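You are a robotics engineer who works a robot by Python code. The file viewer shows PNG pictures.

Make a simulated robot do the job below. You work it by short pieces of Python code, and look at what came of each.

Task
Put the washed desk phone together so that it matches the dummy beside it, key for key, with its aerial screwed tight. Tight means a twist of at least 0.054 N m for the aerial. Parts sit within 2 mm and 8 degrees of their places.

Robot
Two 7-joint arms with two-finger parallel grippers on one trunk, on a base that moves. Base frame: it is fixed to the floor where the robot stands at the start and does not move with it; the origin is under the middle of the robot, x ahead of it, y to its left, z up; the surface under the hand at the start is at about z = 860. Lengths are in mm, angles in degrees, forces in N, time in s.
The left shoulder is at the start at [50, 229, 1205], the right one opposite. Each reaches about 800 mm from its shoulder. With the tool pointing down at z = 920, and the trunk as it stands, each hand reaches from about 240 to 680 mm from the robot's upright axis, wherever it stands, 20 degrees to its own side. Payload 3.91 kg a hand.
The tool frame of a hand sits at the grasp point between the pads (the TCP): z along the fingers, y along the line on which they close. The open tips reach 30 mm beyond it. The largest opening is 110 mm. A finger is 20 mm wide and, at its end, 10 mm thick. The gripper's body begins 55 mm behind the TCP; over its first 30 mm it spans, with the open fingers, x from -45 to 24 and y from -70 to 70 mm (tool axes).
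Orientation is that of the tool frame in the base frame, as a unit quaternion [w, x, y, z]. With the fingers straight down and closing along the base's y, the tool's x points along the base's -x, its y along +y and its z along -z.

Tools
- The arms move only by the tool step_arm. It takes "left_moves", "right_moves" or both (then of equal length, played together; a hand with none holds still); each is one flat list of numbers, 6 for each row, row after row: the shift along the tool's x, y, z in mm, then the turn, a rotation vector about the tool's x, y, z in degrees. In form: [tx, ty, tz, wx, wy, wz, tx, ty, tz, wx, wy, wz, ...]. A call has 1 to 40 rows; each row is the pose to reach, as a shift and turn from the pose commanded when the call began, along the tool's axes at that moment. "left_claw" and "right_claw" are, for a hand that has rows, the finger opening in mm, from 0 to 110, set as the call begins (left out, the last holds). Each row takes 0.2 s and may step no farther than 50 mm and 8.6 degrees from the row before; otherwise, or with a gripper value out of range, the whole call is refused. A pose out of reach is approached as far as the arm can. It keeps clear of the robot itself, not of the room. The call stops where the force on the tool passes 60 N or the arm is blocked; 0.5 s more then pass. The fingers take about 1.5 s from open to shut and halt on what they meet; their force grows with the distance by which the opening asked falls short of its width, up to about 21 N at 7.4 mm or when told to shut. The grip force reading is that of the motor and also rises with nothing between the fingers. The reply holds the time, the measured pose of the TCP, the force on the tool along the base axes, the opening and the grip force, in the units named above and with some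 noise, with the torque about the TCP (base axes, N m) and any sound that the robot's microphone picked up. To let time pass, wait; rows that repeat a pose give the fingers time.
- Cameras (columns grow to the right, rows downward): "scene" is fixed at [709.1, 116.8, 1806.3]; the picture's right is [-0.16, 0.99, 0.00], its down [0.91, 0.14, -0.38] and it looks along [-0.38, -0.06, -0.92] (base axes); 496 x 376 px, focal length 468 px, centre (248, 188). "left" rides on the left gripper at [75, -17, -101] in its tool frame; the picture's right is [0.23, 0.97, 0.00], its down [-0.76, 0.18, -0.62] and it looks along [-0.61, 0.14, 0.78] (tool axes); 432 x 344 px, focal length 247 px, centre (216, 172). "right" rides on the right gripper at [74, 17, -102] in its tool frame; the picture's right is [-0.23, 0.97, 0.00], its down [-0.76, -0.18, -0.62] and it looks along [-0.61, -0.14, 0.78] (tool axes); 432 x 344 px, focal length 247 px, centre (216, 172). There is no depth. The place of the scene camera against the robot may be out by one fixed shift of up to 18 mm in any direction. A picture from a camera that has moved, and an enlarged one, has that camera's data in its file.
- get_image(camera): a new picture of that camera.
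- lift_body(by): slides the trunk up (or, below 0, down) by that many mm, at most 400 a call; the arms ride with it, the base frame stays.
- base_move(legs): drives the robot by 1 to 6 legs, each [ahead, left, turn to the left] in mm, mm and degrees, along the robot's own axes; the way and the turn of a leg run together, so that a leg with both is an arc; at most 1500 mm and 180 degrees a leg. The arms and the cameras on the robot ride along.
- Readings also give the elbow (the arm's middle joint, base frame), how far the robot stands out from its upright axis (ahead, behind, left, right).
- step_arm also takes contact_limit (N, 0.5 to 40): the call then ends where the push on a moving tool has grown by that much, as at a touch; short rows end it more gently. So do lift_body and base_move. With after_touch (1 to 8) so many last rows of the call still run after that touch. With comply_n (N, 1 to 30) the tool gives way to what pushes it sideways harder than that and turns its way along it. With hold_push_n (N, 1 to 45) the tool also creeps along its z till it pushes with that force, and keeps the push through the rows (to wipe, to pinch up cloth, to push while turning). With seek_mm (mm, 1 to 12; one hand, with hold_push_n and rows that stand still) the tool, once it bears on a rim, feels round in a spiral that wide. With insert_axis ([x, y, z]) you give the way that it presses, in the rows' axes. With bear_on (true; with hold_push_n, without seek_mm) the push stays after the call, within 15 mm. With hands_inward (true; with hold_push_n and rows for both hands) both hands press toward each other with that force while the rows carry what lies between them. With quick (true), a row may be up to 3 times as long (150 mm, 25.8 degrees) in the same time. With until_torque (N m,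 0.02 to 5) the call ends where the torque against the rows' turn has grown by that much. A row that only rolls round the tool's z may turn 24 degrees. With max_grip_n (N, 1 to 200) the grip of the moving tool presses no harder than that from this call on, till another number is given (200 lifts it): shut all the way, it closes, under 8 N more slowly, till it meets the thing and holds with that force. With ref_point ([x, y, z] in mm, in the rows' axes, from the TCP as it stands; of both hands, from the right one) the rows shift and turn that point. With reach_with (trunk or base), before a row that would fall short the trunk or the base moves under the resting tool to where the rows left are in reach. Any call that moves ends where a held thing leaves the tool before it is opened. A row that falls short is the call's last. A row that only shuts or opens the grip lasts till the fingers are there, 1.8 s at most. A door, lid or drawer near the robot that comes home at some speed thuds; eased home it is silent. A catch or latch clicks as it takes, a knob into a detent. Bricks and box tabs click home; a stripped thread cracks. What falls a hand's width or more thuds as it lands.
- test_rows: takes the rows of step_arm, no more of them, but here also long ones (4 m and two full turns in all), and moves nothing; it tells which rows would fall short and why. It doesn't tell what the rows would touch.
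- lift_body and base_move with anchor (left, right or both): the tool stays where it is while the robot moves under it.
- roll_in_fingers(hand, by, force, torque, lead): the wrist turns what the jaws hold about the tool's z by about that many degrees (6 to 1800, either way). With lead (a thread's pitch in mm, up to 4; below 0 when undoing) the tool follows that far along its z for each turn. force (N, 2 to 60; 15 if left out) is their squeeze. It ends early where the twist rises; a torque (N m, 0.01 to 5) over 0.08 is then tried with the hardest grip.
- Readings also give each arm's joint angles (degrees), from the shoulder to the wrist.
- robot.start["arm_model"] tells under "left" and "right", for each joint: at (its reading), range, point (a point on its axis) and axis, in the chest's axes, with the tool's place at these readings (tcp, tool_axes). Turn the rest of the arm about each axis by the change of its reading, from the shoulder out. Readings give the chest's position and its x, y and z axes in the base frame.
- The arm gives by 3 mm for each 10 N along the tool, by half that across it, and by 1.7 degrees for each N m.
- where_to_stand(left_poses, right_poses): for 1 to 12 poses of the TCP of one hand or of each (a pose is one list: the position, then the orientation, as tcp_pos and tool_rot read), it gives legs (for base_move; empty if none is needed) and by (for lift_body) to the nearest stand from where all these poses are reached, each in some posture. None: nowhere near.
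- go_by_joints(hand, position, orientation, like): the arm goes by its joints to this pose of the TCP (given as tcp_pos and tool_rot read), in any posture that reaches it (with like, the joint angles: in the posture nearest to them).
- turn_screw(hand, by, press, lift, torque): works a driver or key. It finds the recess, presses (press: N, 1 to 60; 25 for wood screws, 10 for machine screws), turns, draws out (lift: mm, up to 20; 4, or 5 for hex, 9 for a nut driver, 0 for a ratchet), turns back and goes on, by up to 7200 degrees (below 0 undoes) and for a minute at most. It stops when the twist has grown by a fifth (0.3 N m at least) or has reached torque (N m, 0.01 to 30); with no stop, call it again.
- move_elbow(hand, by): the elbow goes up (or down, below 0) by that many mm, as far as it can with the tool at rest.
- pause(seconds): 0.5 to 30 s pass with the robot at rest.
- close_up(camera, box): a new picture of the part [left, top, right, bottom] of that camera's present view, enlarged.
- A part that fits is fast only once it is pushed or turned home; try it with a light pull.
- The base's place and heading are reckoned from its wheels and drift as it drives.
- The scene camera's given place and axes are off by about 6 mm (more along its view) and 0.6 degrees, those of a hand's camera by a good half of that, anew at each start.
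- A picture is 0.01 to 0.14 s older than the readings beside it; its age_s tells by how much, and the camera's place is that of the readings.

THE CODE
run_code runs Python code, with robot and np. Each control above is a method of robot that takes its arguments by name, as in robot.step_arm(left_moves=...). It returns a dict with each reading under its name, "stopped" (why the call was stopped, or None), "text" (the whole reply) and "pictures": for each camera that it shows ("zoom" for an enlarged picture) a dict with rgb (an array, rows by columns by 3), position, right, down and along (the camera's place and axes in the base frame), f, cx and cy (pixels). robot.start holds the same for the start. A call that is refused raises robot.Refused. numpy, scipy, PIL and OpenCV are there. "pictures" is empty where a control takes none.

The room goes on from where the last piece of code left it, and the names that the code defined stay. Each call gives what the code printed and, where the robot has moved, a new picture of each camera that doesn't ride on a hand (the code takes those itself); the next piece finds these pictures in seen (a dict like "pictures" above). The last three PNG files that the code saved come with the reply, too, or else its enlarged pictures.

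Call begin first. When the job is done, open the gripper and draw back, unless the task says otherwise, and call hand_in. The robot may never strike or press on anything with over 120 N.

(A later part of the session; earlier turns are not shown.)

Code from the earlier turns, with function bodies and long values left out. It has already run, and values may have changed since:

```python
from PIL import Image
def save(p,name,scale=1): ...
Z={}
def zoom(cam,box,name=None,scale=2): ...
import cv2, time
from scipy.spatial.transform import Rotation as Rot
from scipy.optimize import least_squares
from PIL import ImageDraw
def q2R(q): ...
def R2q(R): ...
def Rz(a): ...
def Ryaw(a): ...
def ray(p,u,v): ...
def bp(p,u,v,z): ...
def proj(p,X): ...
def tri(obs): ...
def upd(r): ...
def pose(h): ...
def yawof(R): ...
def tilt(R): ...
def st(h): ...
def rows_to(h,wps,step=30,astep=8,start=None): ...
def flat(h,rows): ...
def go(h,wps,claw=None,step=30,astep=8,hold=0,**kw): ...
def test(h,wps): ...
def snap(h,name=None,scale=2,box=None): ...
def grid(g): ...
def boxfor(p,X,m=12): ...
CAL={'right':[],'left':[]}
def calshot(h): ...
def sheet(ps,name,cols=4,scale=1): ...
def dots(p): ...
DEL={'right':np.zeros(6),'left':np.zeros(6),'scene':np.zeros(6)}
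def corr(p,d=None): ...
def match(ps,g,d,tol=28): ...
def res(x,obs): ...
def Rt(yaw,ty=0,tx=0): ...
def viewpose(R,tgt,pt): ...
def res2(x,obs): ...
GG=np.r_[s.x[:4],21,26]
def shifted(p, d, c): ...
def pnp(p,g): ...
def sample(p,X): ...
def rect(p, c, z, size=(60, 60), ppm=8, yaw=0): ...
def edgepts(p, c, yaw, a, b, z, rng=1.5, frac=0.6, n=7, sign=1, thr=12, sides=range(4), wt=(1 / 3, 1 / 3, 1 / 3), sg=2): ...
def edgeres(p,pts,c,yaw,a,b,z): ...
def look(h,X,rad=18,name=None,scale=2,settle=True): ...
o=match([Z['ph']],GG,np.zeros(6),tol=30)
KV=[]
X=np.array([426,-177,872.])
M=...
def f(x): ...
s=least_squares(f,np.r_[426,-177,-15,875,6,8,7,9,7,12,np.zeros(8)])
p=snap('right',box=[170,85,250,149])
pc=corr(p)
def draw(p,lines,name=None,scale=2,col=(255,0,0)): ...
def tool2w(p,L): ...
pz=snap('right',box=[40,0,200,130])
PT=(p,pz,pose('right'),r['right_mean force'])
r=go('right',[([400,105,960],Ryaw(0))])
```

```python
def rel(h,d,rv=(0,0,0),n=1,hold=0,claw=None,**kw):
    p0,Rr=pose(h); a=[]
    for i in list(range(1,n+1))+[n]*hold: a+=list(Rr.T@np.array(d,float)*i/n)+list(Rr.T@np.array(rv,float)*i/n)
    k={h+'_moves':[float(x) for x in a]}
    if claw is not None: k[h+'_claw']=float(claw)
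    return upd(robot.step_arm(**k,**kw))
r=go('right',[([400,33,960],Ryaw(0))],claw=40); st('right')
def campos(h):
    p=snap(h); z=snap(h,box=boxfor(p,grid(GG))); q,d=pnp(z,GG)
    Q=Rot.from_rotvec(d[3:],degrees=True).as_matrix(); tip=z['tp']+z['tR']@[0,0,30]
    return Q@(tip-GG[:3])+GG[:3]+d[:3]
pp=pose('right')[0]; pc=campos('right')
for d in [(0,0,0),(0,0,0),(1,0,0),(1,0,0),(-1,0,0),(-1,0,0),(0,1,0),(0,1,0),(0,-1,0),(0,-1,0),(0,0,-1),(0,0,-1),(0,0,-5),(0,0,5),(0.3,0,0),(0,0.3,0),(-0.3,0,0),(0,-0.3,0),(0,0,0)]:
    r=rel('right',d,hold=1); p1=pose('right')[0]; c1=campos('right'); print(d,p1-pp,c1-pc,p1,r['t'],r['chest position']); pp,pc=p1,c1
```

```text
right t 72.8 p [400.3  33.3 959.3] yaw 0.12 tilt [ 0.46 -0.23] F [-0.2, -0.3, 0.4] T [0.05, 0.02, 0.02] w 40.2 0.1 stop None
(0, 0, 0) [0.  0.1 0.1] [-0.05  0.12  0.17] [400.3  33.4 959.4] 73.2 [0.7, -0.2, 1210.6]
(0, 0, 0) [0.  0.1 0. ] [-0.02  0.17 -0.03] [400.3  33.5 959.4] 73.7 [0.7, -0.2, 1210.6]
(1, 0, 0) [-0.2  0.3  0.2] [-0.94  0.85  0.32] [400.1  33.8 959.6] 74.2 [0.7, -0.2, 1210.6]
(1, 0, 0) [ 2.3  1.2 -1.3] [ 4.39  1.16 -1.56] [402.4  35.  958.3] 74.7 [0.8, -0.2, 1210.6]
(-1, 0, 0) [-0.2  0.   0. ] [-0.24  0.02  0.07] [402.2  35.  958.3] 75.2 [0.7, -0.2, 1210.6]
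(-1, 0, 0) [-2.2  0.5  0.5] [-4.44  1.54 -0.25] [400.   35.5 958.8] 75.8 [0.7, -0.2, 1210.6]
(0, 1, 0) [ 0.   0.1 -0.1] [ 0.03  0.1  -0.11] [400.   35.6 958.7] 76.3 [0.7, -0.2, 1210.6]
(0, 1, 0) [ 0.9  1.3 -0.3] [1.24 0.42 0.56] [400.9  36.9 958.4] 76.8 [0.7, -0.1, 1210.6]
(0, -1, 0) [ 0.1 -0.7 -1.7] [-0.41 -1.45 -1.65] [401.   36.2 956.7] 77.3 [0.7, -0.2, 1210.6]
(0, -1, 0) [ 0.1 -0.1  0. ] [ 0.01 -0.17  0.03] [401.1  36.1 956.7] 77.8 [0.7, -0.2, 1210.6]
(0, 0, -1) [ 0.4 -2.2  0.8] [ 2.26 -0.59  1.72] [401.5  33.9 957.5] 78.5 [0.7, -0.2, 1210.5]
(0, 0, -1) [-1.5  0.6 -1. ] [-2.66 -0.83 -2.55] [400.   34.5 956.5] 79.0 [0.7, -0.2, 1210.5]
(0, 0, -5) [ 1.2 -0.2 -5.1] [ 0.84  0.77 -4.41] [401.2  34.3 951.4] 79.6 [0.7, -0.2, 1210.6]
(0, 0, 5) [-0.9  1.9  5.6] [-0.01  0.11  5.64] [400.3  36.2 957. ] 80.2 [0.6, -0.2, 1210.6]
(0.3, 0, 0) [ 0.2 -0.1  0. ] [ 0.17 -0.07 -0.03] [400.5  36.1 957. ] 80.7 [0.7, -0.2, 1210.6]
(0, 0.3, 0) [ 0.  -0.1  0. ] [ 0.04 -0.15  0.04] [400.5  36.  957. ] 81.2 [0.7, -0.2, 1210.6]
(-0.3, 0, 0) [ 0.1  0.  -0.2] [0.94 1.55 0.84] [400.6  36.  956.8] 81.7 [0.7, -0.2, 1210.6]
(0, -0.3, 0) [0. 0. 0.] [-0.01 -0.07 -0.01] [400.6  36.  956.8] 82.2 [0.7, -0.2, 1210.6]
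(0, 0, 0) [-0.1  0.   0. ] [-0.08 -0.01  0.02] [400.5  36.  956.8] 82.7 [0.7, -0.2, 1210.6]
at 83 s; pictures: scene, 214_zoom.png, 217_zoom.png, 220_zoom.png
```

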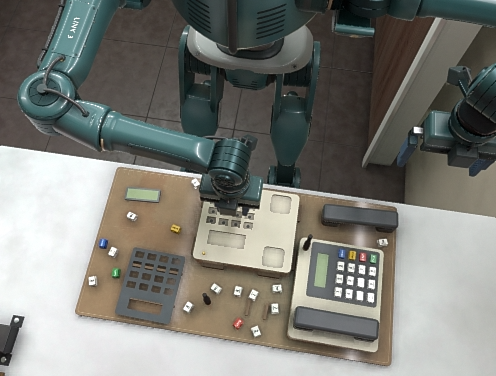

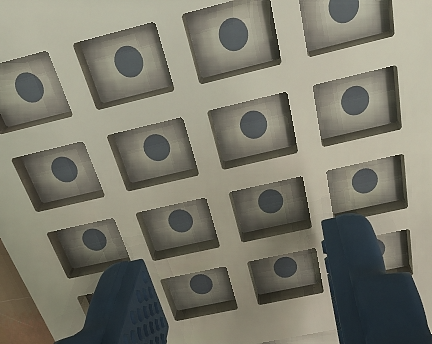

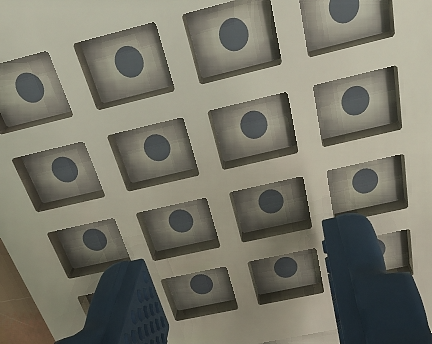

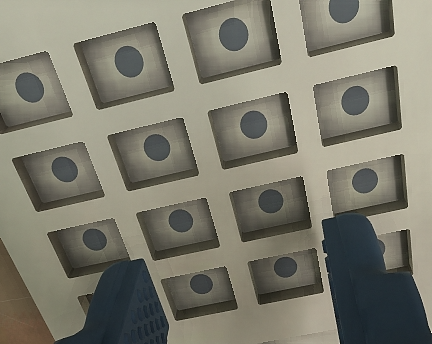

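```python
def campos2(h):
    p=snap(h); z=snap(h,box=boxfor(p,grid(GG))); q,d=pnp(z,GG)
    Q=Rot.from_rotvec(d[3:],degrees=True).as_matrix(); tip=z['tp']+z['tR']@[0,0,30]
    return Q@(tip-GG[:3])+GG[:3]+d[:3]+[0,0,30],d[3:]
p0=pose('right')[0]; cum=np.zeros(3)
for d in [(0.4,0,0)]*12+[(-0.4,0,0)]*12+[(0,0,-0.4)]*12:
    r=rel('right',d,hold=1); cum+=d; p1=pose('right')[0]; c1,rv=campos2('right'); print(cum,'rd',p1-p0,'cam-rd',c1-p1,rv,r['right_joint angles'])
save({'rgb':np.zeros((8,8,3))},'a.png')
```

```text
[0.4 0.  0. ] rd [ 1.7 -1.2 -0.5] cam-rd [-0.17  0.12  0.49] [ 0.18 -0.03  0.02] [85.5, 9.4, -96.3, 94.4, -95.4, 83.6, -94.5]
[0.8 0.  0. ] rd [ 1.6 -1.  -0.4] cam-rd [-0.15  0.2   0.4 ] [ 0.16 -0.03  0.02] [85.5, 9.3, -96.3, 94.4, -95.4, 83.6, -94.5]
[1.2 0.  0. ] rd [ 1.6 -1.  -0.4] cam-rd [-0.19  0.11  0.4 ] [ 0.16 -0.04  0.02] [85.5, 9.3, -96.3, 94.4, -95.4, 83.6, -94.5]
[1.6 0.  0. ] rd [ 1.9 -1.4 -0.5] cam-rd [ 0.49 -0.55  1.9 ] [0.06 0.09 0.05] [85.4, 9.3, -96.3, 94.1, -95.4, 83.5, -94.7]
[2. 0. 0.] rd [ 1.7 -1.2 -0.6] cam-rd [ 0.53 -0.52  1.8 ] [0.07 0.06 0.04] [85.4, 9.3, -96.3, 94.1, -95.4, 83.5, -94.7]
[2.4 0.  0. ] rd [ 1.6 -1.2 -0.5] cam-rd [ 0.58 -0.6   1.75] [0.09 0.05 0.06] [85.4, 9.3, -96.3, 94.1, -95.4, 83.5, -94.7]
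[2.8 0.  0. ] rd [ 3.7  0.2 -1.6] cam-rd [ 1.48 -0.44 -0.49] [0.15 0.08 0.01] [85.4, 9.2, -96.3, 93.8, -95.4, 83.5, -94.8]
[3.2 0.  0. ] rd [ 3.5  0.3 -1.6] cam-rd [ 1.55 -0.4  -0.57] [0.13 0.12 0.  ] [85.4, 9.2, -96.3, 93.9, -95.4, 83.5, -94.8]
[3.6 0.  0. ] rd [ 5.  -1.4  0.4] cam-rd [ 0.52 -0.23 -0.46] [0.19 0.03 0.03] [85.5, 9.3, -96.2, 93.8, -95.3, 83.6, -95.1]
[4. 0. 0.] rd [ 4.3 -1.8 -1.1] cam-rd [-0.56 -0.53  0.82] [ 0.08 -0.04 -0.01] [85.4, 9.3, -96.3, 93.5, -95.3, 83.5, -95.3]
[4.4 0.  0. ] rd [ 4.2 -1.7 -1.2] cam-rd [-0.5  -0.49  0.7 ] [ 0.03  0.05 -0.02] [85.4, 9.3, -96.3, 93.5, -95.3, 83.5, -95.3]
[4.8 0.  0. ] rd [ 3.6 -1.5 -0.4] cam-rd [-0.26 -0.65  0.98] [0.07 0.08 0.09] [85.4, 9.3, -96.3, 93.7, -95.4, 83.5, -95.1]
[4.4 0.  0. ] rd [ 3.7 -1.6 -0.4] cam-rd [-0.29 -0.64  0.94] [0.01 0.06 0.1 ] [85.4, 9.3, -96.3, 93.8, -95.4, 83.5, -95.1]
[4. 0. 0.] rd [ 3.7 -1.9  0.4] cam-rd [-0.16  0.53  0.37] [ 0.16  0.05 -0.02] [85.5, 9.4, -96.3, 94.0, -95.3, 83.6, -94.9]
[3.6 0.  0. ] rd [ 5.3 -1.7 -0.4] cam-rd [ 0.28 -0.41  0.11] [0.14 0.08 0.03] [85.4, 9.5, -96.3, 93.9, -95.4, 83.5, -95.1]
[3.2 0.  0. ] rd [ 4.2 -2.7 -2.3] cam-rd [-0.02 -0.99 -0.82] [0.12 0.02 0.05] [85.3, 9.4, -96.4, 93.9, -95.5, 83.4, -94.9]
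[2.8 0.  0. ] rd [ 4.  -2.6 -2.3] cam-rd [ 0.05 -0.86 -0.82] [0.05 0.03 0.03] [85.3, 9.4, -96.4, 94.0, -95.5, 83.4, -94.9]
[2.4 0.  0. ] rd [ 4.  -2.6 -2.3] cam-rd [ 0.01 -0.96 -0.88] [ 0.1  -0.03  0.04] [85.3, 9.4, -96.4, 94.0, -95.5, 83.4, -94.9]
[2. 0. 0.] rd [ 2.9 -2.6 -1.6] cam-rd [ 0.32 -0.44 -0.98] [0.14 0.01 0.1 ] [85.3, 9.4, -96.4, 94.2, -95.5, 83.4, -94.7]
[1.6 0.  0. ] rd [ 2.2 -2.4 -1.6] cam-rd [ 0.93 -0.47  0.01] [ 0.2  -0.02 -0.  ] [85.3, 9.3, -96.4, 94.1, -95.5, 83.4, -94.7]
[1.2 0.  0. ] rd [ 2.4 -0.7 -2.7] cam-rd [-0.27 -0.51  0.73] [0.12 0.03 0.02] [85.3, 9.3, -96.4, 94.3, -95.6, 83.4, -94.5]
[0.8 0.  0. ] rd [ 2.1 -1.9 -1.3] cam-rd [-0.77 -0.38 -0.14] [0.13 0.13 0.02] [85.4, 9.5, -96.4, 94.5, -95.5, 83.5, -94.5]
[0.4 0.  0. ] rd [ 2.2 -1.9 -1.2] cam-rd [-0.84 -0.4  -0.07] [0.11 0.1  0.01] [85.4, 9.5, -96.4, 94.5, -95.5, 83.5, -94.5]
[0. 0. 0.] rd [-0.7 -1.3 -0.5] cam-rd [ 0.27 -0.16 -0.73] [ 0.15 -0.03 -0.02] [85.4, 9.4, -96.4, 94.6, -95.5, 83.5, -94.3]
[ 0.   0.  -0.4] rd [-0.8 -1.3 -0.5] cam-rd [ 0.28 -0.22 -0.73] [ 0.13 -0.03 -0.03] [85.4, 9.4, -96.4, 94.6, -95.5, 83.5, -94.3]
[ 0.   0.  -0.8] rd [-0.3 -1.2 -1. ] cam-rd [ 0.3  -0.21 -0.75] [ 0.18 -0.   -0.01] [85.3, 9.3, -96.4, 94.4, -95.5, 83.5, -94.4]
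[ 0.   0.  -1.2] rd [ 0.9 -1.4 -1.4] cam-rd [ 0.85 -0.35  0.06] [0.11 0.03 0.04] [85.3, 9.3, -96.5, 94.4, -95.6, 83.4, -94.4]
[ 0.   0.  -1.6] rd [ 0.9 -1.4 -1.5] cam-rd [ 0.84 -0.39  0.03] [0.14 0.04 0.05] [85.3, 9.3, -96.5, 94.4, -95.6, 83.4, -94.4]
[ 0.  0. -2.] rd [-0.1 -3.4 -2.7] cam-rd [ 0.44 -1.4  -0.36] [ 0.13  0.07 -0.04] [85.3, 9.5, -96.5, 94.8, -95.6, 83.4, -94.2]
[ 0.   0.  -2.4] rd [-1.1 -2.4 -3. ] cam-rd [ 0.05 -0.27 -1.14] [0.16 0.04 0.03] [85.3, 9.4, -96.5, 94.7, -95.6, 83.4, -94.2]
[ 0.   0.  -2.8] rd [-0.3 -3.  -3.4] cam-rd [ 0.23  0.52 -0.27] [0.08 0.07 0.09] [85.2, 9.5, -96.6, 94.8, -95.7, 83.3, -94.2]
[ 0.   0.  -3.2] rd [ 0.2 -0.7 -4.5] cam-rd [ 0.49 -1.4  -0.27] [ 0.14  0.1  -0.04] [85.2, 9.4, -96.6, 94.7, -95.7, 83.3, -94.2]
[ 0.   0.  -3.6] rd [ 0.1 -0.6 -4.5] cam-rd [ 0.55 -1.35 -0.26] [ 0.16  0.08 -0.07] [85.2, 9.4, -96.6, 94.6, -95.7, 83.3, -94.2]
[ 0.  0. -4.] rd [-0.5 -1.5 -4.9] cam-rd [-0.35 -0.61  0.3 ] [0.14 0.07 0.03] [85.1, 9.4, -96.6, 94.6, -95.8, 83.2, -94.2]
[ 0.   0.  -4.4] rd [-0.5 -1.4 -4.9] cam-rd [-0.41 -0.56  0.25] [0.13 0.03 0.04] [85.1, 9.3, -96.6, 94.6, -95.8, 83.2, -94.2]
[ 0.   0.  -4.8] rd [ 1.2 -2.4 -4.8] cam-rd [-0.55 -0.07  0.22] [ 0.12  0.03 -0.01] [85.0, 9.4, -96.7, 94.4, -95.9, 83.1, -94.4]
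at 101 s; pictures: scene, a.png
```

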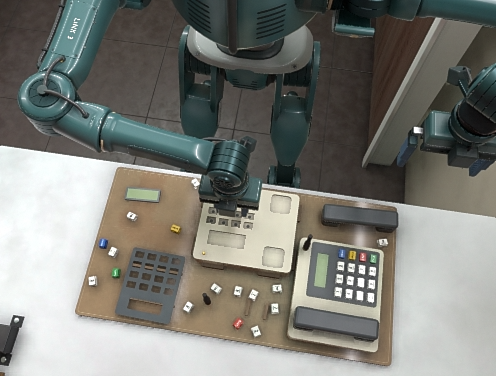

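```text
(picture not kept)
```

```python
t0=time.time()
c0,_=campos2('right'); p0=pose('right')[0]
for b in [-1,-1,-2,-5,-0.5,3,6,0.5]:
    try: r=upd(robot.lift_body(by=b))
    except robot.Refused as e: print(b,'refused',e); continue
    p1=pose('right')[0]; c1,rv=campos2('right'); print(b,'rd',p1-p0,'cam',c1-c0,rv,r['right_joint angles'],r['t'],r['chest position'])
print(r['text'],time.time()-t0)
save({'rgb':np.zeros((8,8,3))},'a.png')
```

```text
-1 rd [ 0.1 -0.3 -1.9] cam [ 1.05 -0.65 -2.92] [0.08 0.09 0.03] [84.9, 9.4, -96.8, 94.4, -96.0, 83.0, -94.4] 101.7 [0.7, -0.2, 1210.5]
-1 rd [-0.9  0.7 -3. ] cam [-0.25  0.84 -2.97] [ 0.17  0.01 -0.06] [84.8, 9.4, -96.9, 94.4, -96.1, 82.9, -94.4] 102.2 [0.7, -0.2, 1210.6]
-2 rd [ 0.   0.4 -4.2] cam [ 1.07 -0.07 -3.29] [ 0.11  0.05 -0.02] [84.8, 9.5, -96.6, 94.5, -96.1, 83.3, -94.4] 102.9 [-0.2, -0.0, 1206.2]
-5 rd [ -0.2  -0.2 -10.2] cam [  1.02   0.07 -10.17] [ 0.25  0.01 -0.07] [84.9, 9.4, -96.9, 94.4, -96.0, 82.9, -94.4] 103.6 [0.9, -0.4, 1202.1]
-0.5 rd [ -0.3  -0.2 -10.5] cam [  0.79  -0.05 -10.39] [ 0.22 -0.04 -0.1 ] [84.9, 9.4, -96.9, 94.4, -96.0, 82.9, -94.4] 104.1 [1.0, -0.4, 1202.1]
3 rd [-1.8  0.6 -8.4] cam [-1.49  0.78 -8.7 ] [ 0.18  0.02 -0.02] [85.1, 9.5, -96.7, 94.5, -95.8, 83.1, -94.4] 104.8 [1.0, -0.4, 1202.1]
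6 rd [-0.3  0.7 -2.2] cam [ 0.12  0.58 -2.03] [ 0.08  0.01 -0.01] [85.0, 9.5, -96.6, 94.5, -95.9, 83.2, -94.4] 105.5 [0.4, 0.0, 1207.5]
0.5 rd [-1.   0.7 -1. ] cam [-0.32  0.71 -1.97] [ 0.14  0.12 -0.03] [85.1, 9.5, -96.5, 94.6, -95.8, 83.3, -94.4] 106.1 [0.3, 0.0, 1207.5]
t: 106.1
left_tcp_pos: [330.1, 382.4, 1130.3]
left_tool_rot: [0.0, -0.001, 1.0, 0.0]
left_contact_force: [-0.3, 0.1, 0.4]
left_ft_torque: [-0.02, 0.0, -0.02]
left_gripper_width: 109.9
left_gripper_force: 0.1
left_joint angles: [101.7, 85.5, -79.5, 120.5, 102.5, -108.4, 37.2]
left_elbow: [94.2, 535.0, 1219.6]
right_tcp_pos: [400.7, 34.3, 951.0]
right_tool_rot: [0.002, 0.0, 1.0, -0.002]
right_contact_force: [-0.1, 0.4, 0.6]
right_ft_torque: [-0.02, 0.0, 0.0]
right_gripper_width: 40.2
right_gripper_force: 0.0
right_joint angles: [85.1, 9.5, -96.5, 94.6, -95.8, 83.3, -94.4]
right_elbow: [359.6, -259.8, 1180.2]
trunk travel left (down, up): [-430.0, 73.0]
robot x, y, heading: [0.2, 2.2, 0.0]
stands out: [446.0, 295.0, 599.0, 313.0]
chest position: [0.3, 0.0, 1207.5]
chest axes: [[1.0, 0.0, 0.0], [0.0, 1.0, 0.0], [0.0, 0.0, 1.0]] 9.291861057281494
at 106 s; pictures: scene, a.png
```

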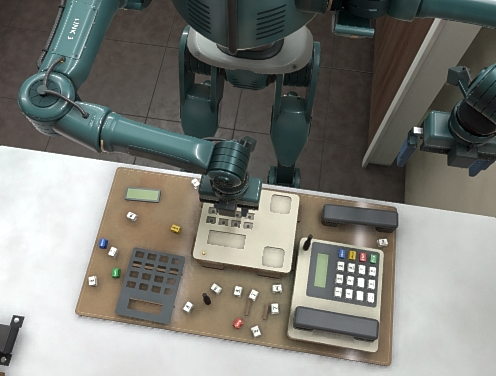

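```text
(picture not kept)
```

```python
def truepose(z):
    q,d=pnp(z,GG); Q=Rot.from_rotvec(d[3:],degrees=True).as_matrix()
    return Q@(z['tp']-GG[:3])+GG[:3]+d[:3], Q@z['tR']
ZTOP=GG[2]+6.0
r=go('right',[([400,97,945],Ryaw(0))],claw=0,hold=5); st('right')
r=go('right',[([400,97,932],Ryaw(0))]); st('right')
for F in (3,6):
    r=rel('right',[0,0,0],n=15,hold_push_n=F); st('right'); print(r['text'].split('\n')[-1])
    r=upd(robot.pause(seconds=0.6)); print(r['right_mean force'])
    z=snap('right',box=[40,10,200,138]); tp,tR=truepose(z); print(tp,'tip below TCP',tp[2]-ZTOP,len(dots(z)))
r=go('right',[([400,97,990],Ryaw(0))]); st('right')
save(z,'a.png')
```

```text
right t 107.8 p [401.7  98.3 945.4] yaw 0.00 tilt [-0.23  0.  ] F [0.0, -0.4, 0.1] T [0.0, -0.01, -0.02] w 0.0 16.7 stop None
right t 108.6 p [398.3  95.7 931.2] yaw 0.23 tilt [0.23 0.12] F [-0.1, 0.2, -0.2] T [-0.01, -0.04, -0.01] w 0.0 16.2 stop None
right t 111.7 p [399.7  95.8 926.3] yaw 0.11 tilt [0.23 0.  ] F [0.1, 0.3, 2.3] T [-0.01, 0.01, -0.02] w 0.0 16.0 stop None
chest axes: [[1.0, 0.0, 0.0001], [0.0, 1.0, 0.0001], [-0.0001, -0.0001, 1.0]]
[0.21, -0.27, 2.57]
[401.1   96.02 926.23] tip below TCP 27.32824966029193 4
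right t 115.6 p [399.7  95.8 926.3] yaw 0.11 tilt [0.23 0.11] F [0.3, -1.3, 4.3] T [-0.05, 0.04, -0.02] w 0.0 16.3 stop None
chest axes: [[1.0, 0.0, 0.0004], [0.0, 1.0, 0.0002], [-0.0004, -0.0002, 1.0]]
[-0.01, -0.94, 4.66]
[401.12  96.   926.24] tip below TCP 27.33339841990471 4
right t 117.3 p [400.3  98.  989.3] yaw -0.57 tilt [-0.23  0.12] F [-0.1, 0.4, 0.3] T [0.0, -0.01, -0.03] w 0.0 16.4 stop None
at 117 s; pictures: scene, a.png
```

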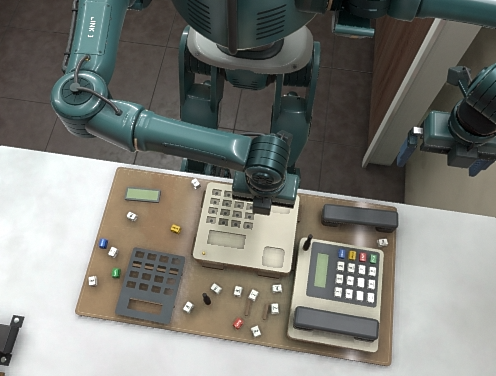

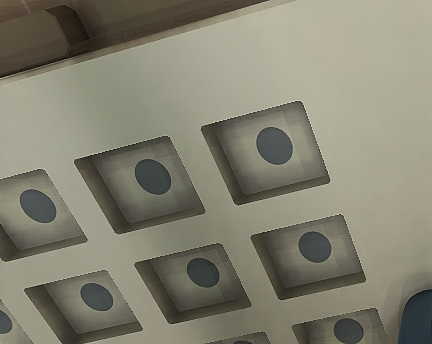

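```python
def dots(p):
    im=np.asarray(p['rgb']).astype(np.float32); g=cv2.GaussianBlur(im,(0,0),0.8)
    # white balance on the phone's body
    R_,G_,B_=g[...,0],g[...,1],g[...,2]
    br=G_>np.percentile(G_,60); k=np.median(B_[br]/np.maximum(R_[br],1))
    q=B_/np.maximum(R_,1)/k
    m=(q>1.13)&(G_>45)&(G_<135)&(q<1.65)
    m=cv2.morphologyEx(m.astype(np.uint8),cv2.MORPH_OPEN,np.ones((3,3),np.uint8))
    cs,_=cv2.findContours(m,cv2.RETR_EXTERNAL,cv2.CHAIN_APPROX_NONE); out=[]
    for c in cs:
        A=cv2.contourArea(c)
        if A<90 or A>4000 or len(c)<10: continue
        e=cv2.fitEllipse(c); ea=np.pi*e[1][0]*e[1][1]/4
        x,y,w,h=cv2.boundingRect(c)
        if x<=0 or y<=0 or x+w>=m.shape[1] or y+h>=m.shape[0]: continue
        if abs(A/ea-1)<0.025 and e[1][0]/e[1][1]>0.6:
            M=cv2.moments(c); out.append([M['m10']/M['m00']+0.5,M['m01']/M['m00']+0.5])
    return np.array(out)
print([len(dots(p)) for p in CAL['right']])
print(truepose(z)[0], truepose(PT[1])[0],PT[2][0],len(dots(PT[1])))
PARK={'right':[380,-300,1090],'left':[330,380,1110]}
r=go('right',[([400,60,1060],Ryaw(0)),(PARK['right'],Ryaw(0))],claw=40); st('right')
G0=GG
r=go('left',[([380,100,1100],Ryaw(0))],claw=40); st('left')
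V=[(0,0,0,[-5,0,130]),(0,0,0,[15,0,78]),(0,22,0,[10,0,100]),(0,-15,0,[10,0,100]),(0,0,18,[10,0,100]),(0,0,-18,[10,0,100]),(0,0,0,[-10,60,130]),(0,0,0,[-10,-60,130]),(70,0,0,[15,0,78]),(70,20,0,[10,0,110]),(-60,0,0,[15,0,78]),(-60,20,0,[10,0,110]),(-120,0,0,[15,0,78]),(-120,0,0,[-5,0,130]),(-175,0,0,[15,0,78]),(-175,20,0,[10,0,110]),(-90,0,0,[0,0,120]),(0,0,0,[0,0,120])]
for yaw,ty,tx,pt in V:
    R=Rt(yaw,ty,tx); P=viewpose(R,GG[:3]-[0,0,4],pt)
    t=test('left',[(P,R)])
    if 'every row' not in t: print('skip',P,yaw,t); continue
    r=go('left',[(P,R)]); calshot('left')
    if r['stopped']: break
sheet(CAL['left'],'a.png',5,0.7)
obsL=match(CAL['left'],GG,np.zeros(6),tol=35); print(len(obsL))
s=least_squares(res2,np.r_[GG[:4],np.zeros(6)],args=(obsL,),loss='soft_l1',f_scale=0.5); print(s.x)
e=s.fun.reshape(-1,2)
for p in CAL['left']:
    I=[i for i,o in enumerate(obsL) if o[0] is p]; print(len(I),e[I].mean(0),e[I].std(0))
```

```text
[15, 14, 15, 16, 15, 14, 14, 15, 14, 13, 15, 14, 14, 14, 14, 14, 15, 15, 15, 15, 16]
[401.02  95.99 926.57] [401.18 102.05 925.6 ] [401.9 102.1 926.7] 5
right t 120.9 p [ 379.3 -299.5 1088.5] yaw 0.34 tilt [0.11 0.34] F [-0.5, 0.4, 0.2] T [0.01, -0.02, -0.02] w 39.9 0.1 stop None
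left t 123.4 p [ 379.4   99.5 1098.5] yaw 0.34 tilt [-0.12  0.23] F [-0.6, 1.1, -1.0] T [-0.02, -0.02, 0.04] w 40.6 0.1 stop None
left t 125.2 p [ 384.1   27.5 1021.4] yaw -0.23 tilt [-0.   -0.23] F [0.3, 0.7, -0.5] T [0.0, 0.02, 0.03] w 40.6 0.1 stop None
left t 126.4 p [406.1  31.8 965.1] yaw -0.34 tilt [ 0.46 -0.  ] F [-0.3, 0.1, 0.2] T [-0.01, 0.0, -0.04] w 40.6 0.1 stop None
left t 128.0 p [435.4  30.9 979.3] yaw 0.36 tilt [-21.7   -0.07] F [0.3, 0.4, 0.4] T [0.02, 0.02, 0.01] w 40.6 0.0 stop None
left t 129.9 p [371.3  31.2 988. ] yaw -0.09 tilt [14.76 -0.24] F [0.2, -0.1, 0.9] T [0.02, -0.02, 0.01] w 40.6 0.2 stop None
left t 131.4 p [400.2  61.7 984.1] yaw 0.11 tilt [  0.02 -17.55] F [-0.8, 0.1, 1.0] T [-0.01, 0.0, -0.02] w 40.6 0.0 stop None
left t 133.3 p [399.4  -0.5 983.2] yaw 0.02 tilt [-0.11 17.89] F [1.1, -0.8, 0.2] T [0.0, 0.0, 0.01] w 40.6 0.0 stop None
left t 134.9 p [ 378.3  -26.6 1018.3] yaw 0.00 tilt [ 0.11 -0.23] F [-0.2, 0.1, 0.3] T [-0.03, -0.02, 0.01] w 40.6 0.1 stop None
left t 136.7 p [ 378.5   91.4 1017.5] yaw 0.11 tilt [-0.    0.11] F [0.0, 0.7, 0.2] T [0.01, 0.01, 0.0] w 40.6 0.0 stop None
left t 139.3 p [394.5  41.3 969.9] yaw 69.80 tilt [0.25 0.04] F [-0.5, -0.4, -0.6] T [-0.02, -0.03, 0.03] w 40.6 0.0 stop None
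left t 140.9 p [407.8  76.1 988.9] yaw 70.08 tilt [ -6.83 -18.57] F [-0.4, 0.7, 0.7] T [0.01, 0.01, -0.02] w 40.6 0.1 stop None
left t 145.3 p [394.4  19.  966.3] yaw -60.26 tilt [0. 0.] F [0.5, -0.1, -0.6] T [0.01, 0.0, -0.01] w 40.6 0.1 stop None
left t 146.8 p [412.9 -11.  987.6] yaw -59.81 tilt [-9.93 16.9 ] F [0.1, -0.1, -0.3] T [0.01, -0.01, 0.0] w 40.6 0.0 stop None
left t 149.3 p [382.2  17.9 968. ] yaw -119.90 tilt [ 0.16 -0.04] F [-0.1, -0.7, 0.0] T [0.02, -0.03, 0.01] w 40.6 0.2 stop None
left t 150.6 p [ 393.3   35.4 1020.5] yaw -119.90 tilt [-0.23  0.4 ] F [0.2, -0.2, -1.0] T [0.0, 0.0, 0.01] w 40.6 0.2 stop None
left t 152.8 p [373.6  29.5 966. ] yaw -175.07 tilt [ 0.12 -0.22] F [-0.7, 0.2, -0.9] T [-0.03, -0.03, 0.0] w 40.6 0.2 stop None
left t 154.4 p [345.   25.2 989.5] yaw -175.18 tilt [19.49  1.38] F [-0.7, -0.5, 0.2] T [-0.01, 0.05, -0.02] w 40.6 0.1 stop None
left t 157.4 p [ 386.4   31.5 1008.8] yaw -89.92 tilt [0.08 0.57] F [-0.1, -0.4, 0.2] T [-0.01, -0.01, -0.01] w 40.6 0.1 stop None
left t 160.7 p [ 390.2   30.8 1007.9] yaw -0.11 tilt [-0.23  0.  ] F [-0.2, 0.6, 0.1] T [0.02, 0.01, 0.01] w 40.6 0.0 stop None
268
[388.2   31.2  892.35  -0.34  -3.49   5.94  -5.66  -0.07  -0.39   0.87]
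15 [-0.15  0.34] [0.05 0.03]
14 [-0.28  0.24] [0.26 0.15]
14 [0.63 0.58] [0.09 0.05]
16 [ 0.11 -1.1 ] [0.16 0.12]
15 [ 0.04 -1.06] [0.05 0.1 ]
14 [-0.26  0.38] [0.04 0.03]
15 [-0.58 -0.14] [0.14 0.1 ]
15 [0.95 0.02] [0.07 0.07]
14 [0.67 0.42] [0.07 0.02]
16 [-0.66 -0.53] [0.09 0.09]
14 [-0.42  1.14] [0.16 0.04]
15 [ 0.29 -0.59] [0.04 0.07]
15 [-0.49 -0.16] [0.11 0.12]
15 [-0.17  0.88] [0.06 0.12]
15 [ 0.57 -0.36] [0.03 0.05]
16 [-0.08 -0.01] [0.25 0.2 ]
15 [-0.12 -0.21] [0.04 0.03]
15 [0.46 0.23] [0.11 0.07]
at 161 s; pictures: scene, a.png
```

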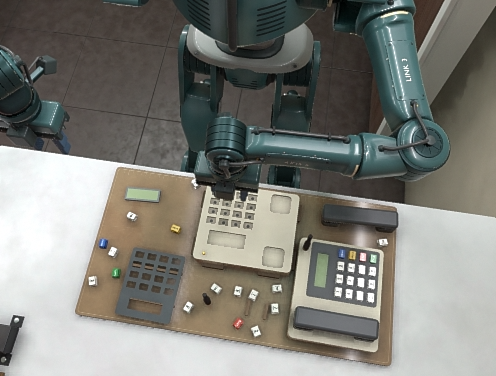

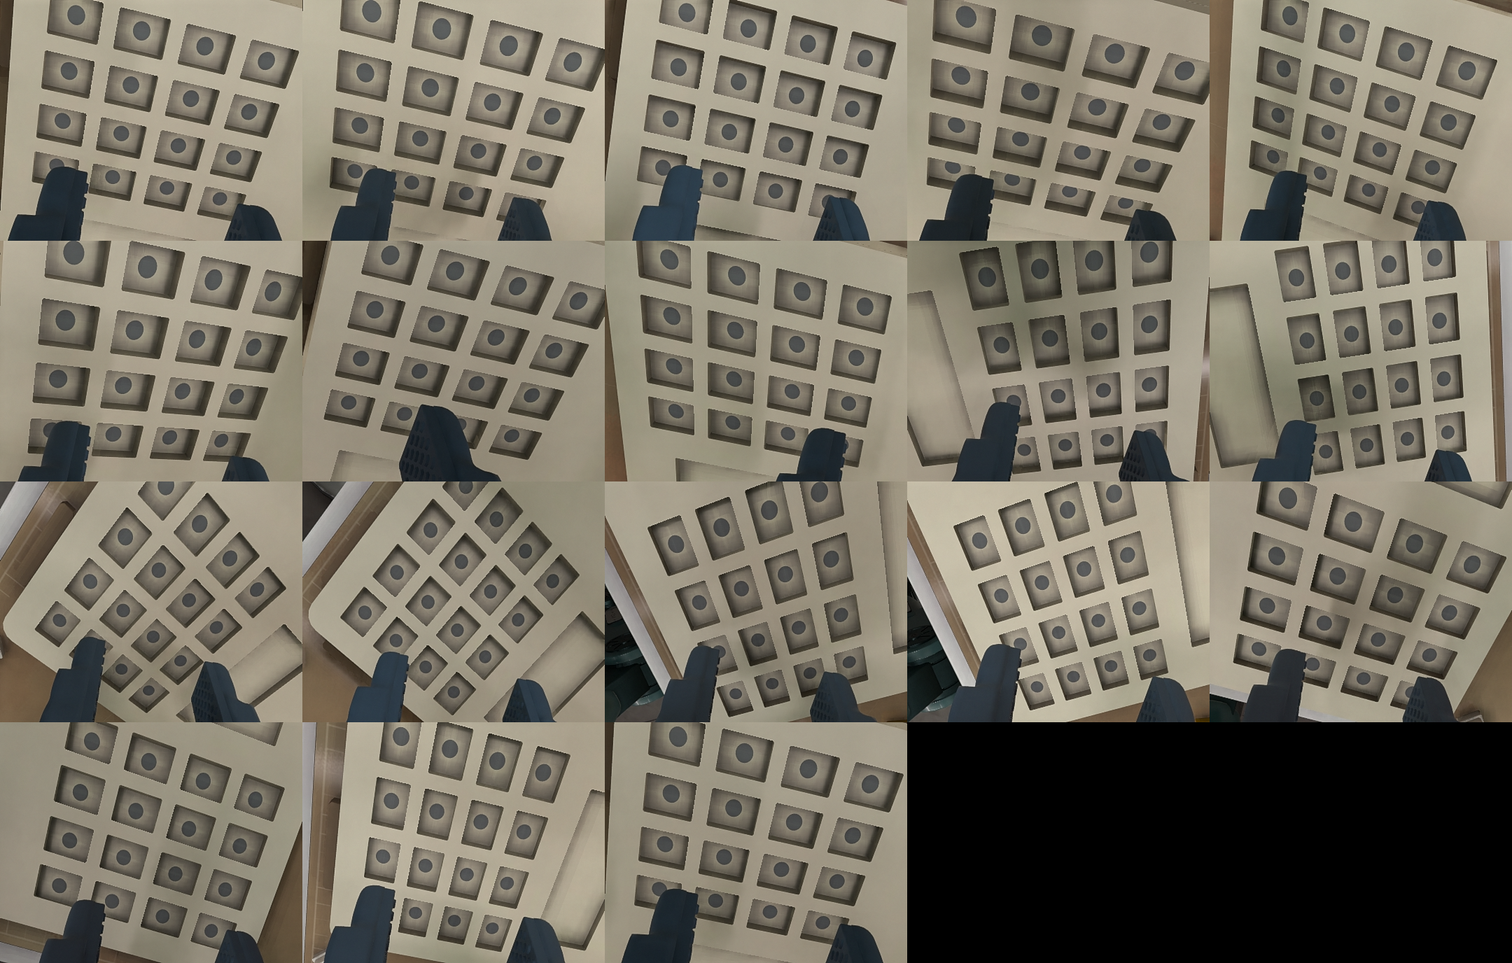

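```python
DEL['left']=s.x[4:10].copy(); GH={'right':GG.copy(),'left':np.r_[s.x[:4],21,26]}
def truepose(z):
    g=GH[z['h']]; q,d=pnp(z,g); Q=Rot.from_rotvec(d[3:],degrees=True).as_matrix()
    return Q@(z['tp']-g[:3])+g[:3]+d[:3], Q@z['tR']
r=go('left',[([392,95,945],Ryaw(0))],claw=0,hold=5); st('left')
r=go('left',[([392,95,932],Ryaw(0))]); st('left')
r=rel('left',[0,0,0],n=15,hold_push_n=3); st('left')
r=upd(robot.pause(seconds=0.6)); print(r['left_mean force'])
for box in ([60,0,230,135],[100,20,220,116],[80,30,200,126]):
    z=snap('left',box=box); tp,tR=truepose(z); print(tp,'tip below TCP',tp[2]-GH['left'][2]-6,len(dots(z)))
r=go('left',[([392,95,1000],Ryaw(0))]); st('left')
ims=[]
for w in (0,15,30):
    r=rel('left',[0,0,0],n=3,claw=w); p=snap('left',box=[175,85,275,165]); pc=corr(p); w=r['left_gripper_width']
    L=[]
    for sg in (1,-1):
        L.append(tool2w(p,[[7.5,sg*w/2,27.3],[7.5,sg*(w/2+10),27.3],[-7.5,sg*(w/2+10),27.3],[-7.5,sg*w/2,27.3],[7.5,sg*w/2,27.3],[10,sg*w/2,0]]))
    ims.append(draw(pc,L,scale=2))
sheet(ims,'a.png',2)
```

```text
left t 162.4 p [390.6  94.1 943.9] yaw -0.11 tilt [ 0.23 -0.23] F [0.2, 0.5, -0.1] T [-0.01, 0.0, 0.04] w 0.0 13.5 stop None
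left t 163.1 p [390.9  95.6 931.9] yaw 0.11 tilt [-0.11 -0.23] F [-0.3, -0.7, 0.5] T [0.0, 0.0, -0.02] w 0.0 13.9 stop None
left t 166.2 p [392.9  95.3 928.5] yaw 0.11 tilt [ 0.   -0.11] F [-0.7, 0.6, 2.6] T [0.05, -0.06, -0.02] w 0.0 14.1 stop None
[-0.06, 0.38, 2.65]
[393.69  94.8  929.27] tip below TCP 30.920799198229588 8
[393.69  94.82 929.24] tip below TCP 30.883775879463656 4
[393.63  94.79 929.32] tip below TCP 30.966998368357622 8
left t 168.0 p [388.4  95.  998. ] yaw 0.11 tilt [ 0.   -0.23] F [0.8, -1.0, 0.8] T [0.01, -0.03, 0.01] w 0.0 13.2 stop None
at 171 s; pictures: scene, a.png
```

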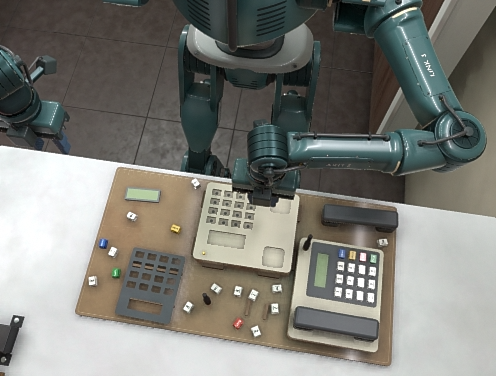

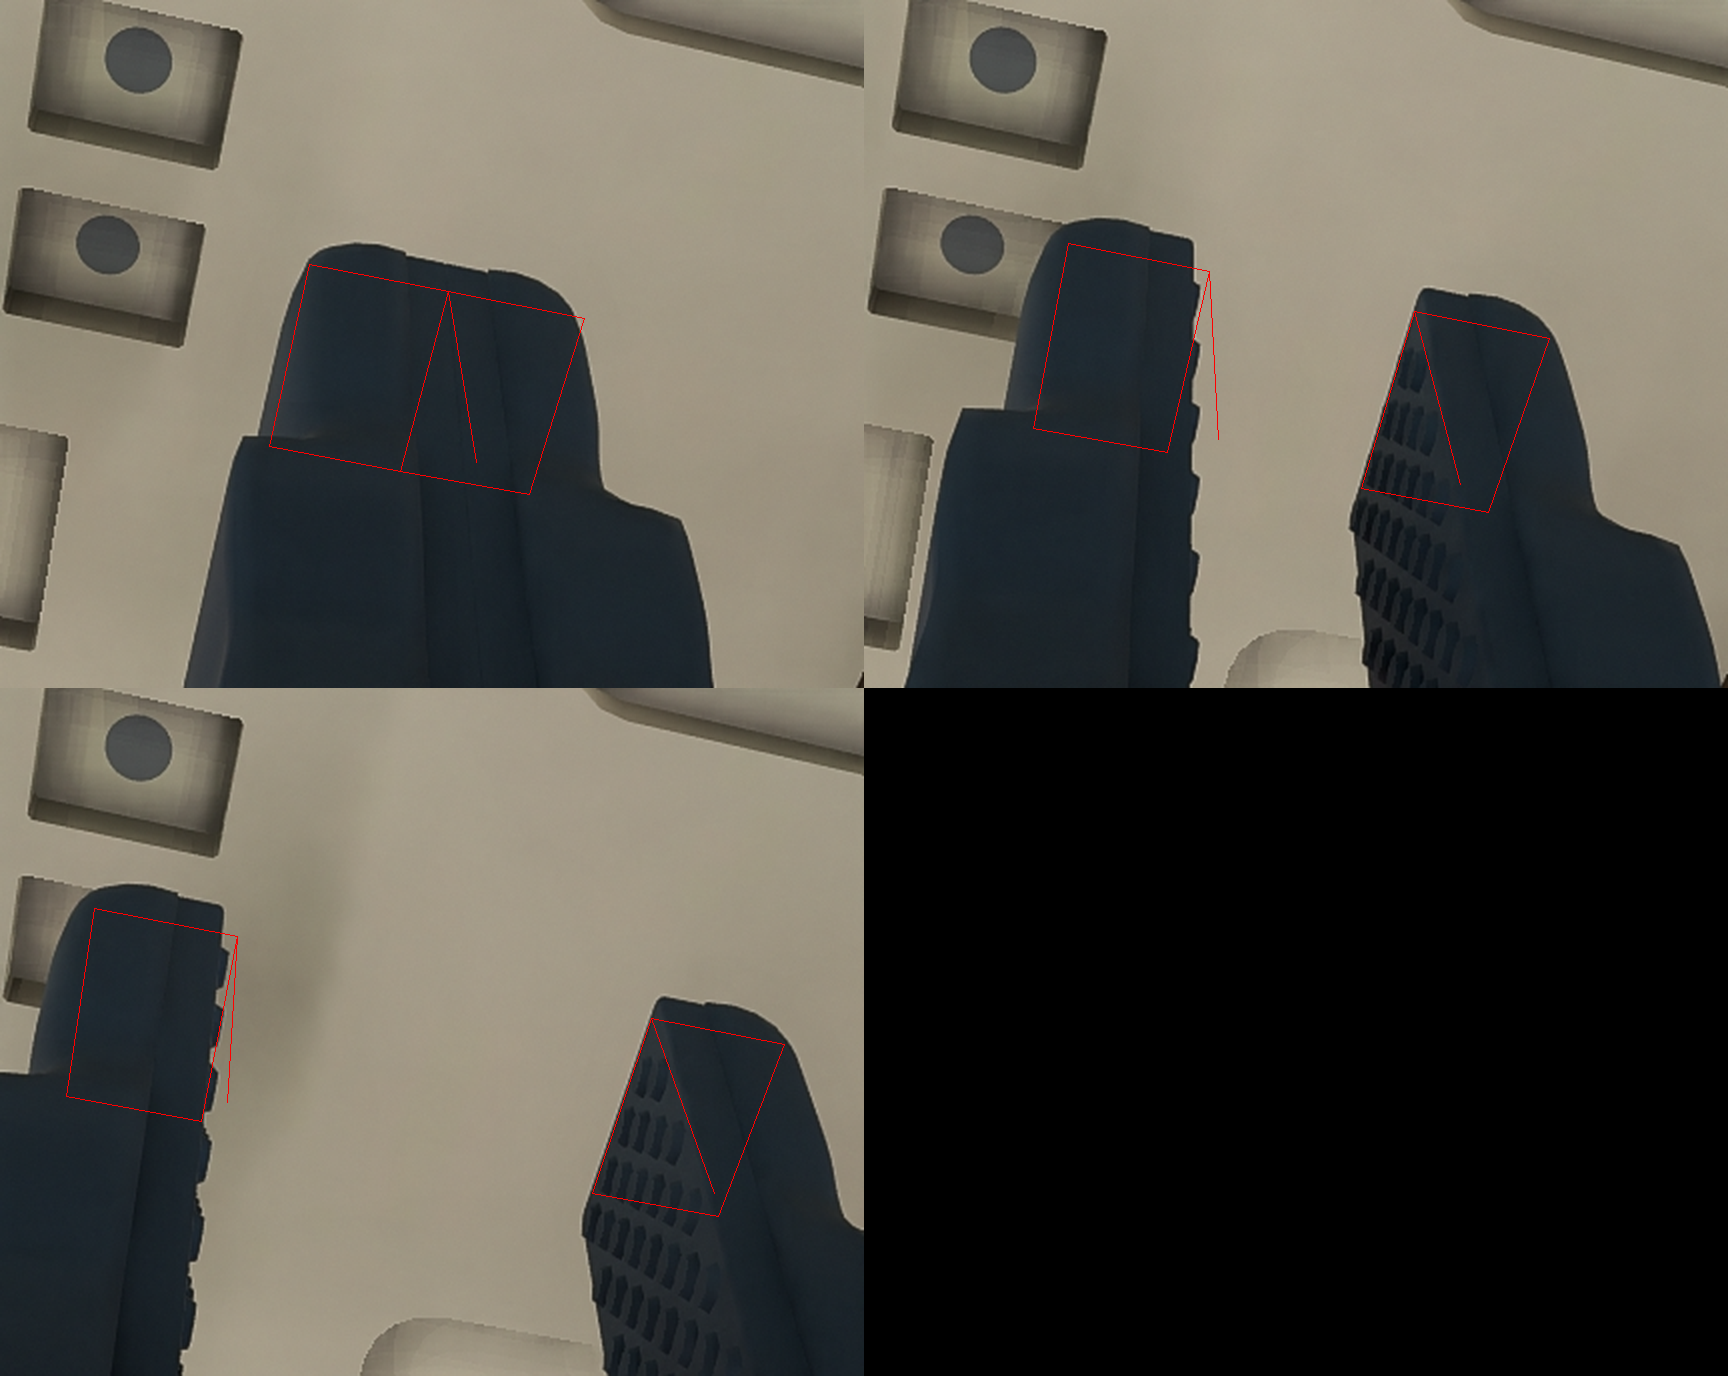

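```python
TIP={'right':27.3,'left':30.9}
for k in Z: Z[k]=dict(Z[k],h='scene')
o=match([Z['ph']],GG,np.zeros(6),tol=30)
Gm=grid((GH['left']+GH['right'])/2)
def f(d):
    e=[(proj(corr(p,d),Gm[k])-a)/0.5 for p,k,a in o]
    e.append((proj(corr(Z['k3'],d),[432.3,-180.1,881])-np.array([212,456])/2)/1.0)
    return np.r_[np.concatenate(e),d[:3]/8,d[3:]/0.6]
s=least_squares(f,np.zeros(6)); print(s.x,np.abs(s.fun).max()); DEL['scene']=s.x
KP={'5':('k1',322,178,-.55,.8),'6':('k1',522,204,-1,-.15),'1':('k1',661,237,.85,.5),'0':('k1',875,176,.05,1),'7':('k1',856,358,1,0),'8':('k1',73,347,-.8,-.55),'END':('k1',524,494,.8,.6),'2':('k1',685,565,.92,-.38),'MENU':('k2',238,141,-1,-.2),'*':('k2',320,210,-.9,-.45),'CALL':('k2',340,375,-1,-.1),'3':('k2',153,442,1,-.1),'MUTE':('k3',648,581,.33,-.95),'#':('k3',212,456,-.4,.9),'4':('k3',849,130,-.85,.5),'9':('hs',726,518,-.1,-1)}
KEY={}
for n,(k,u,v,a,b) in KP.items():
    p=corr(Z[k]); X=bp(p,u/2,v/2,881); Y=bp(p,u/2+a*5,v/2+b*5,881)-X
    KEY[n]=np.r_[X[:2],np.degrees(np.arctan2(Y[1],Y[0]))]; print(n,KEY[n])
SV=[]
for P,yaw in [([520,60,1040],0),([560,90,1040],0),([560,40,1040],-90),([560,60,1040],90)]:
    R=Ryaw(yaw); t=test('left',[(P,R)])
    if 'every row' not in t: print('skip',P,yaw,t); continue
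    go('left',[(P,R)],claw=100); upd(robot.pause(seconds=0.5)); st('left')
    SV.append(corr(snap('left',box=[108,0,324,172])))
sheet(SV,'a.png',2,2)
```

```text
[ -6.22  -0.57 -22.85  -0.05   0.3    0.08] 2.856096627776868
5 [554.76  25.02 -24.77]
6 [553.56  70.02 -89.58]
1 [555.97 101.67  68.6 ]
0 [535.28 146.86  10.35]
7 [575.35 147.9   98.86]
8 [ 599.52  -22.37 -114.26]
END [615.07  80.54  63.06]
2 [624.34 117.22 120.45]
MENU [ 498.84 -225.26  -92.51]
* [ 513.6  -199.04 -107.02]
CALL [ 555.04 -182.54  -86.81]
3 [ 579.14 -225.16  104.67]
MUTE [444.06 -81.91 173.59]
# [ 431.04 -180.56   -9.15]
4 [334.81 -60.11 -47.74]
9 [ 405.97  354.02 -171.97]
left t 172.7 p [ 523.3   59.7 1037. ] yaw 0.11 tilt [ 0.11 -0.11] F [-0.1, -0.7, -0.3] T [-0.03, -0.01, -0.03] w 100.3 0.0 stop None
left t 174.1 p [ 558.6   89.2 1042.6] yaw 0.11 tilt [0.11 0.57] F [-0.2, -1.1, 0.1] T [0.01, -0.04, 0.02] w 100.3 0.0 stop None
left t 177.3 p [ 559.9   41.6 1041.2] yaw -90.00 tilt [-0.24  0.08] F [-1.2, 0.0, 0.0] T [0.0, -0.03, 0.01] w 100.3 0.0 stop None
left t 183.2 p [ 559.1   61.2 1039.9] yaw 89.51 tilt [-0.41 -0.08] F [-0.4, 0.3, -1.0] T [0.01, 0.02, -0.01] w 100.3 0.2 stop None
at 183 s; pictures: scene, a.png
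```

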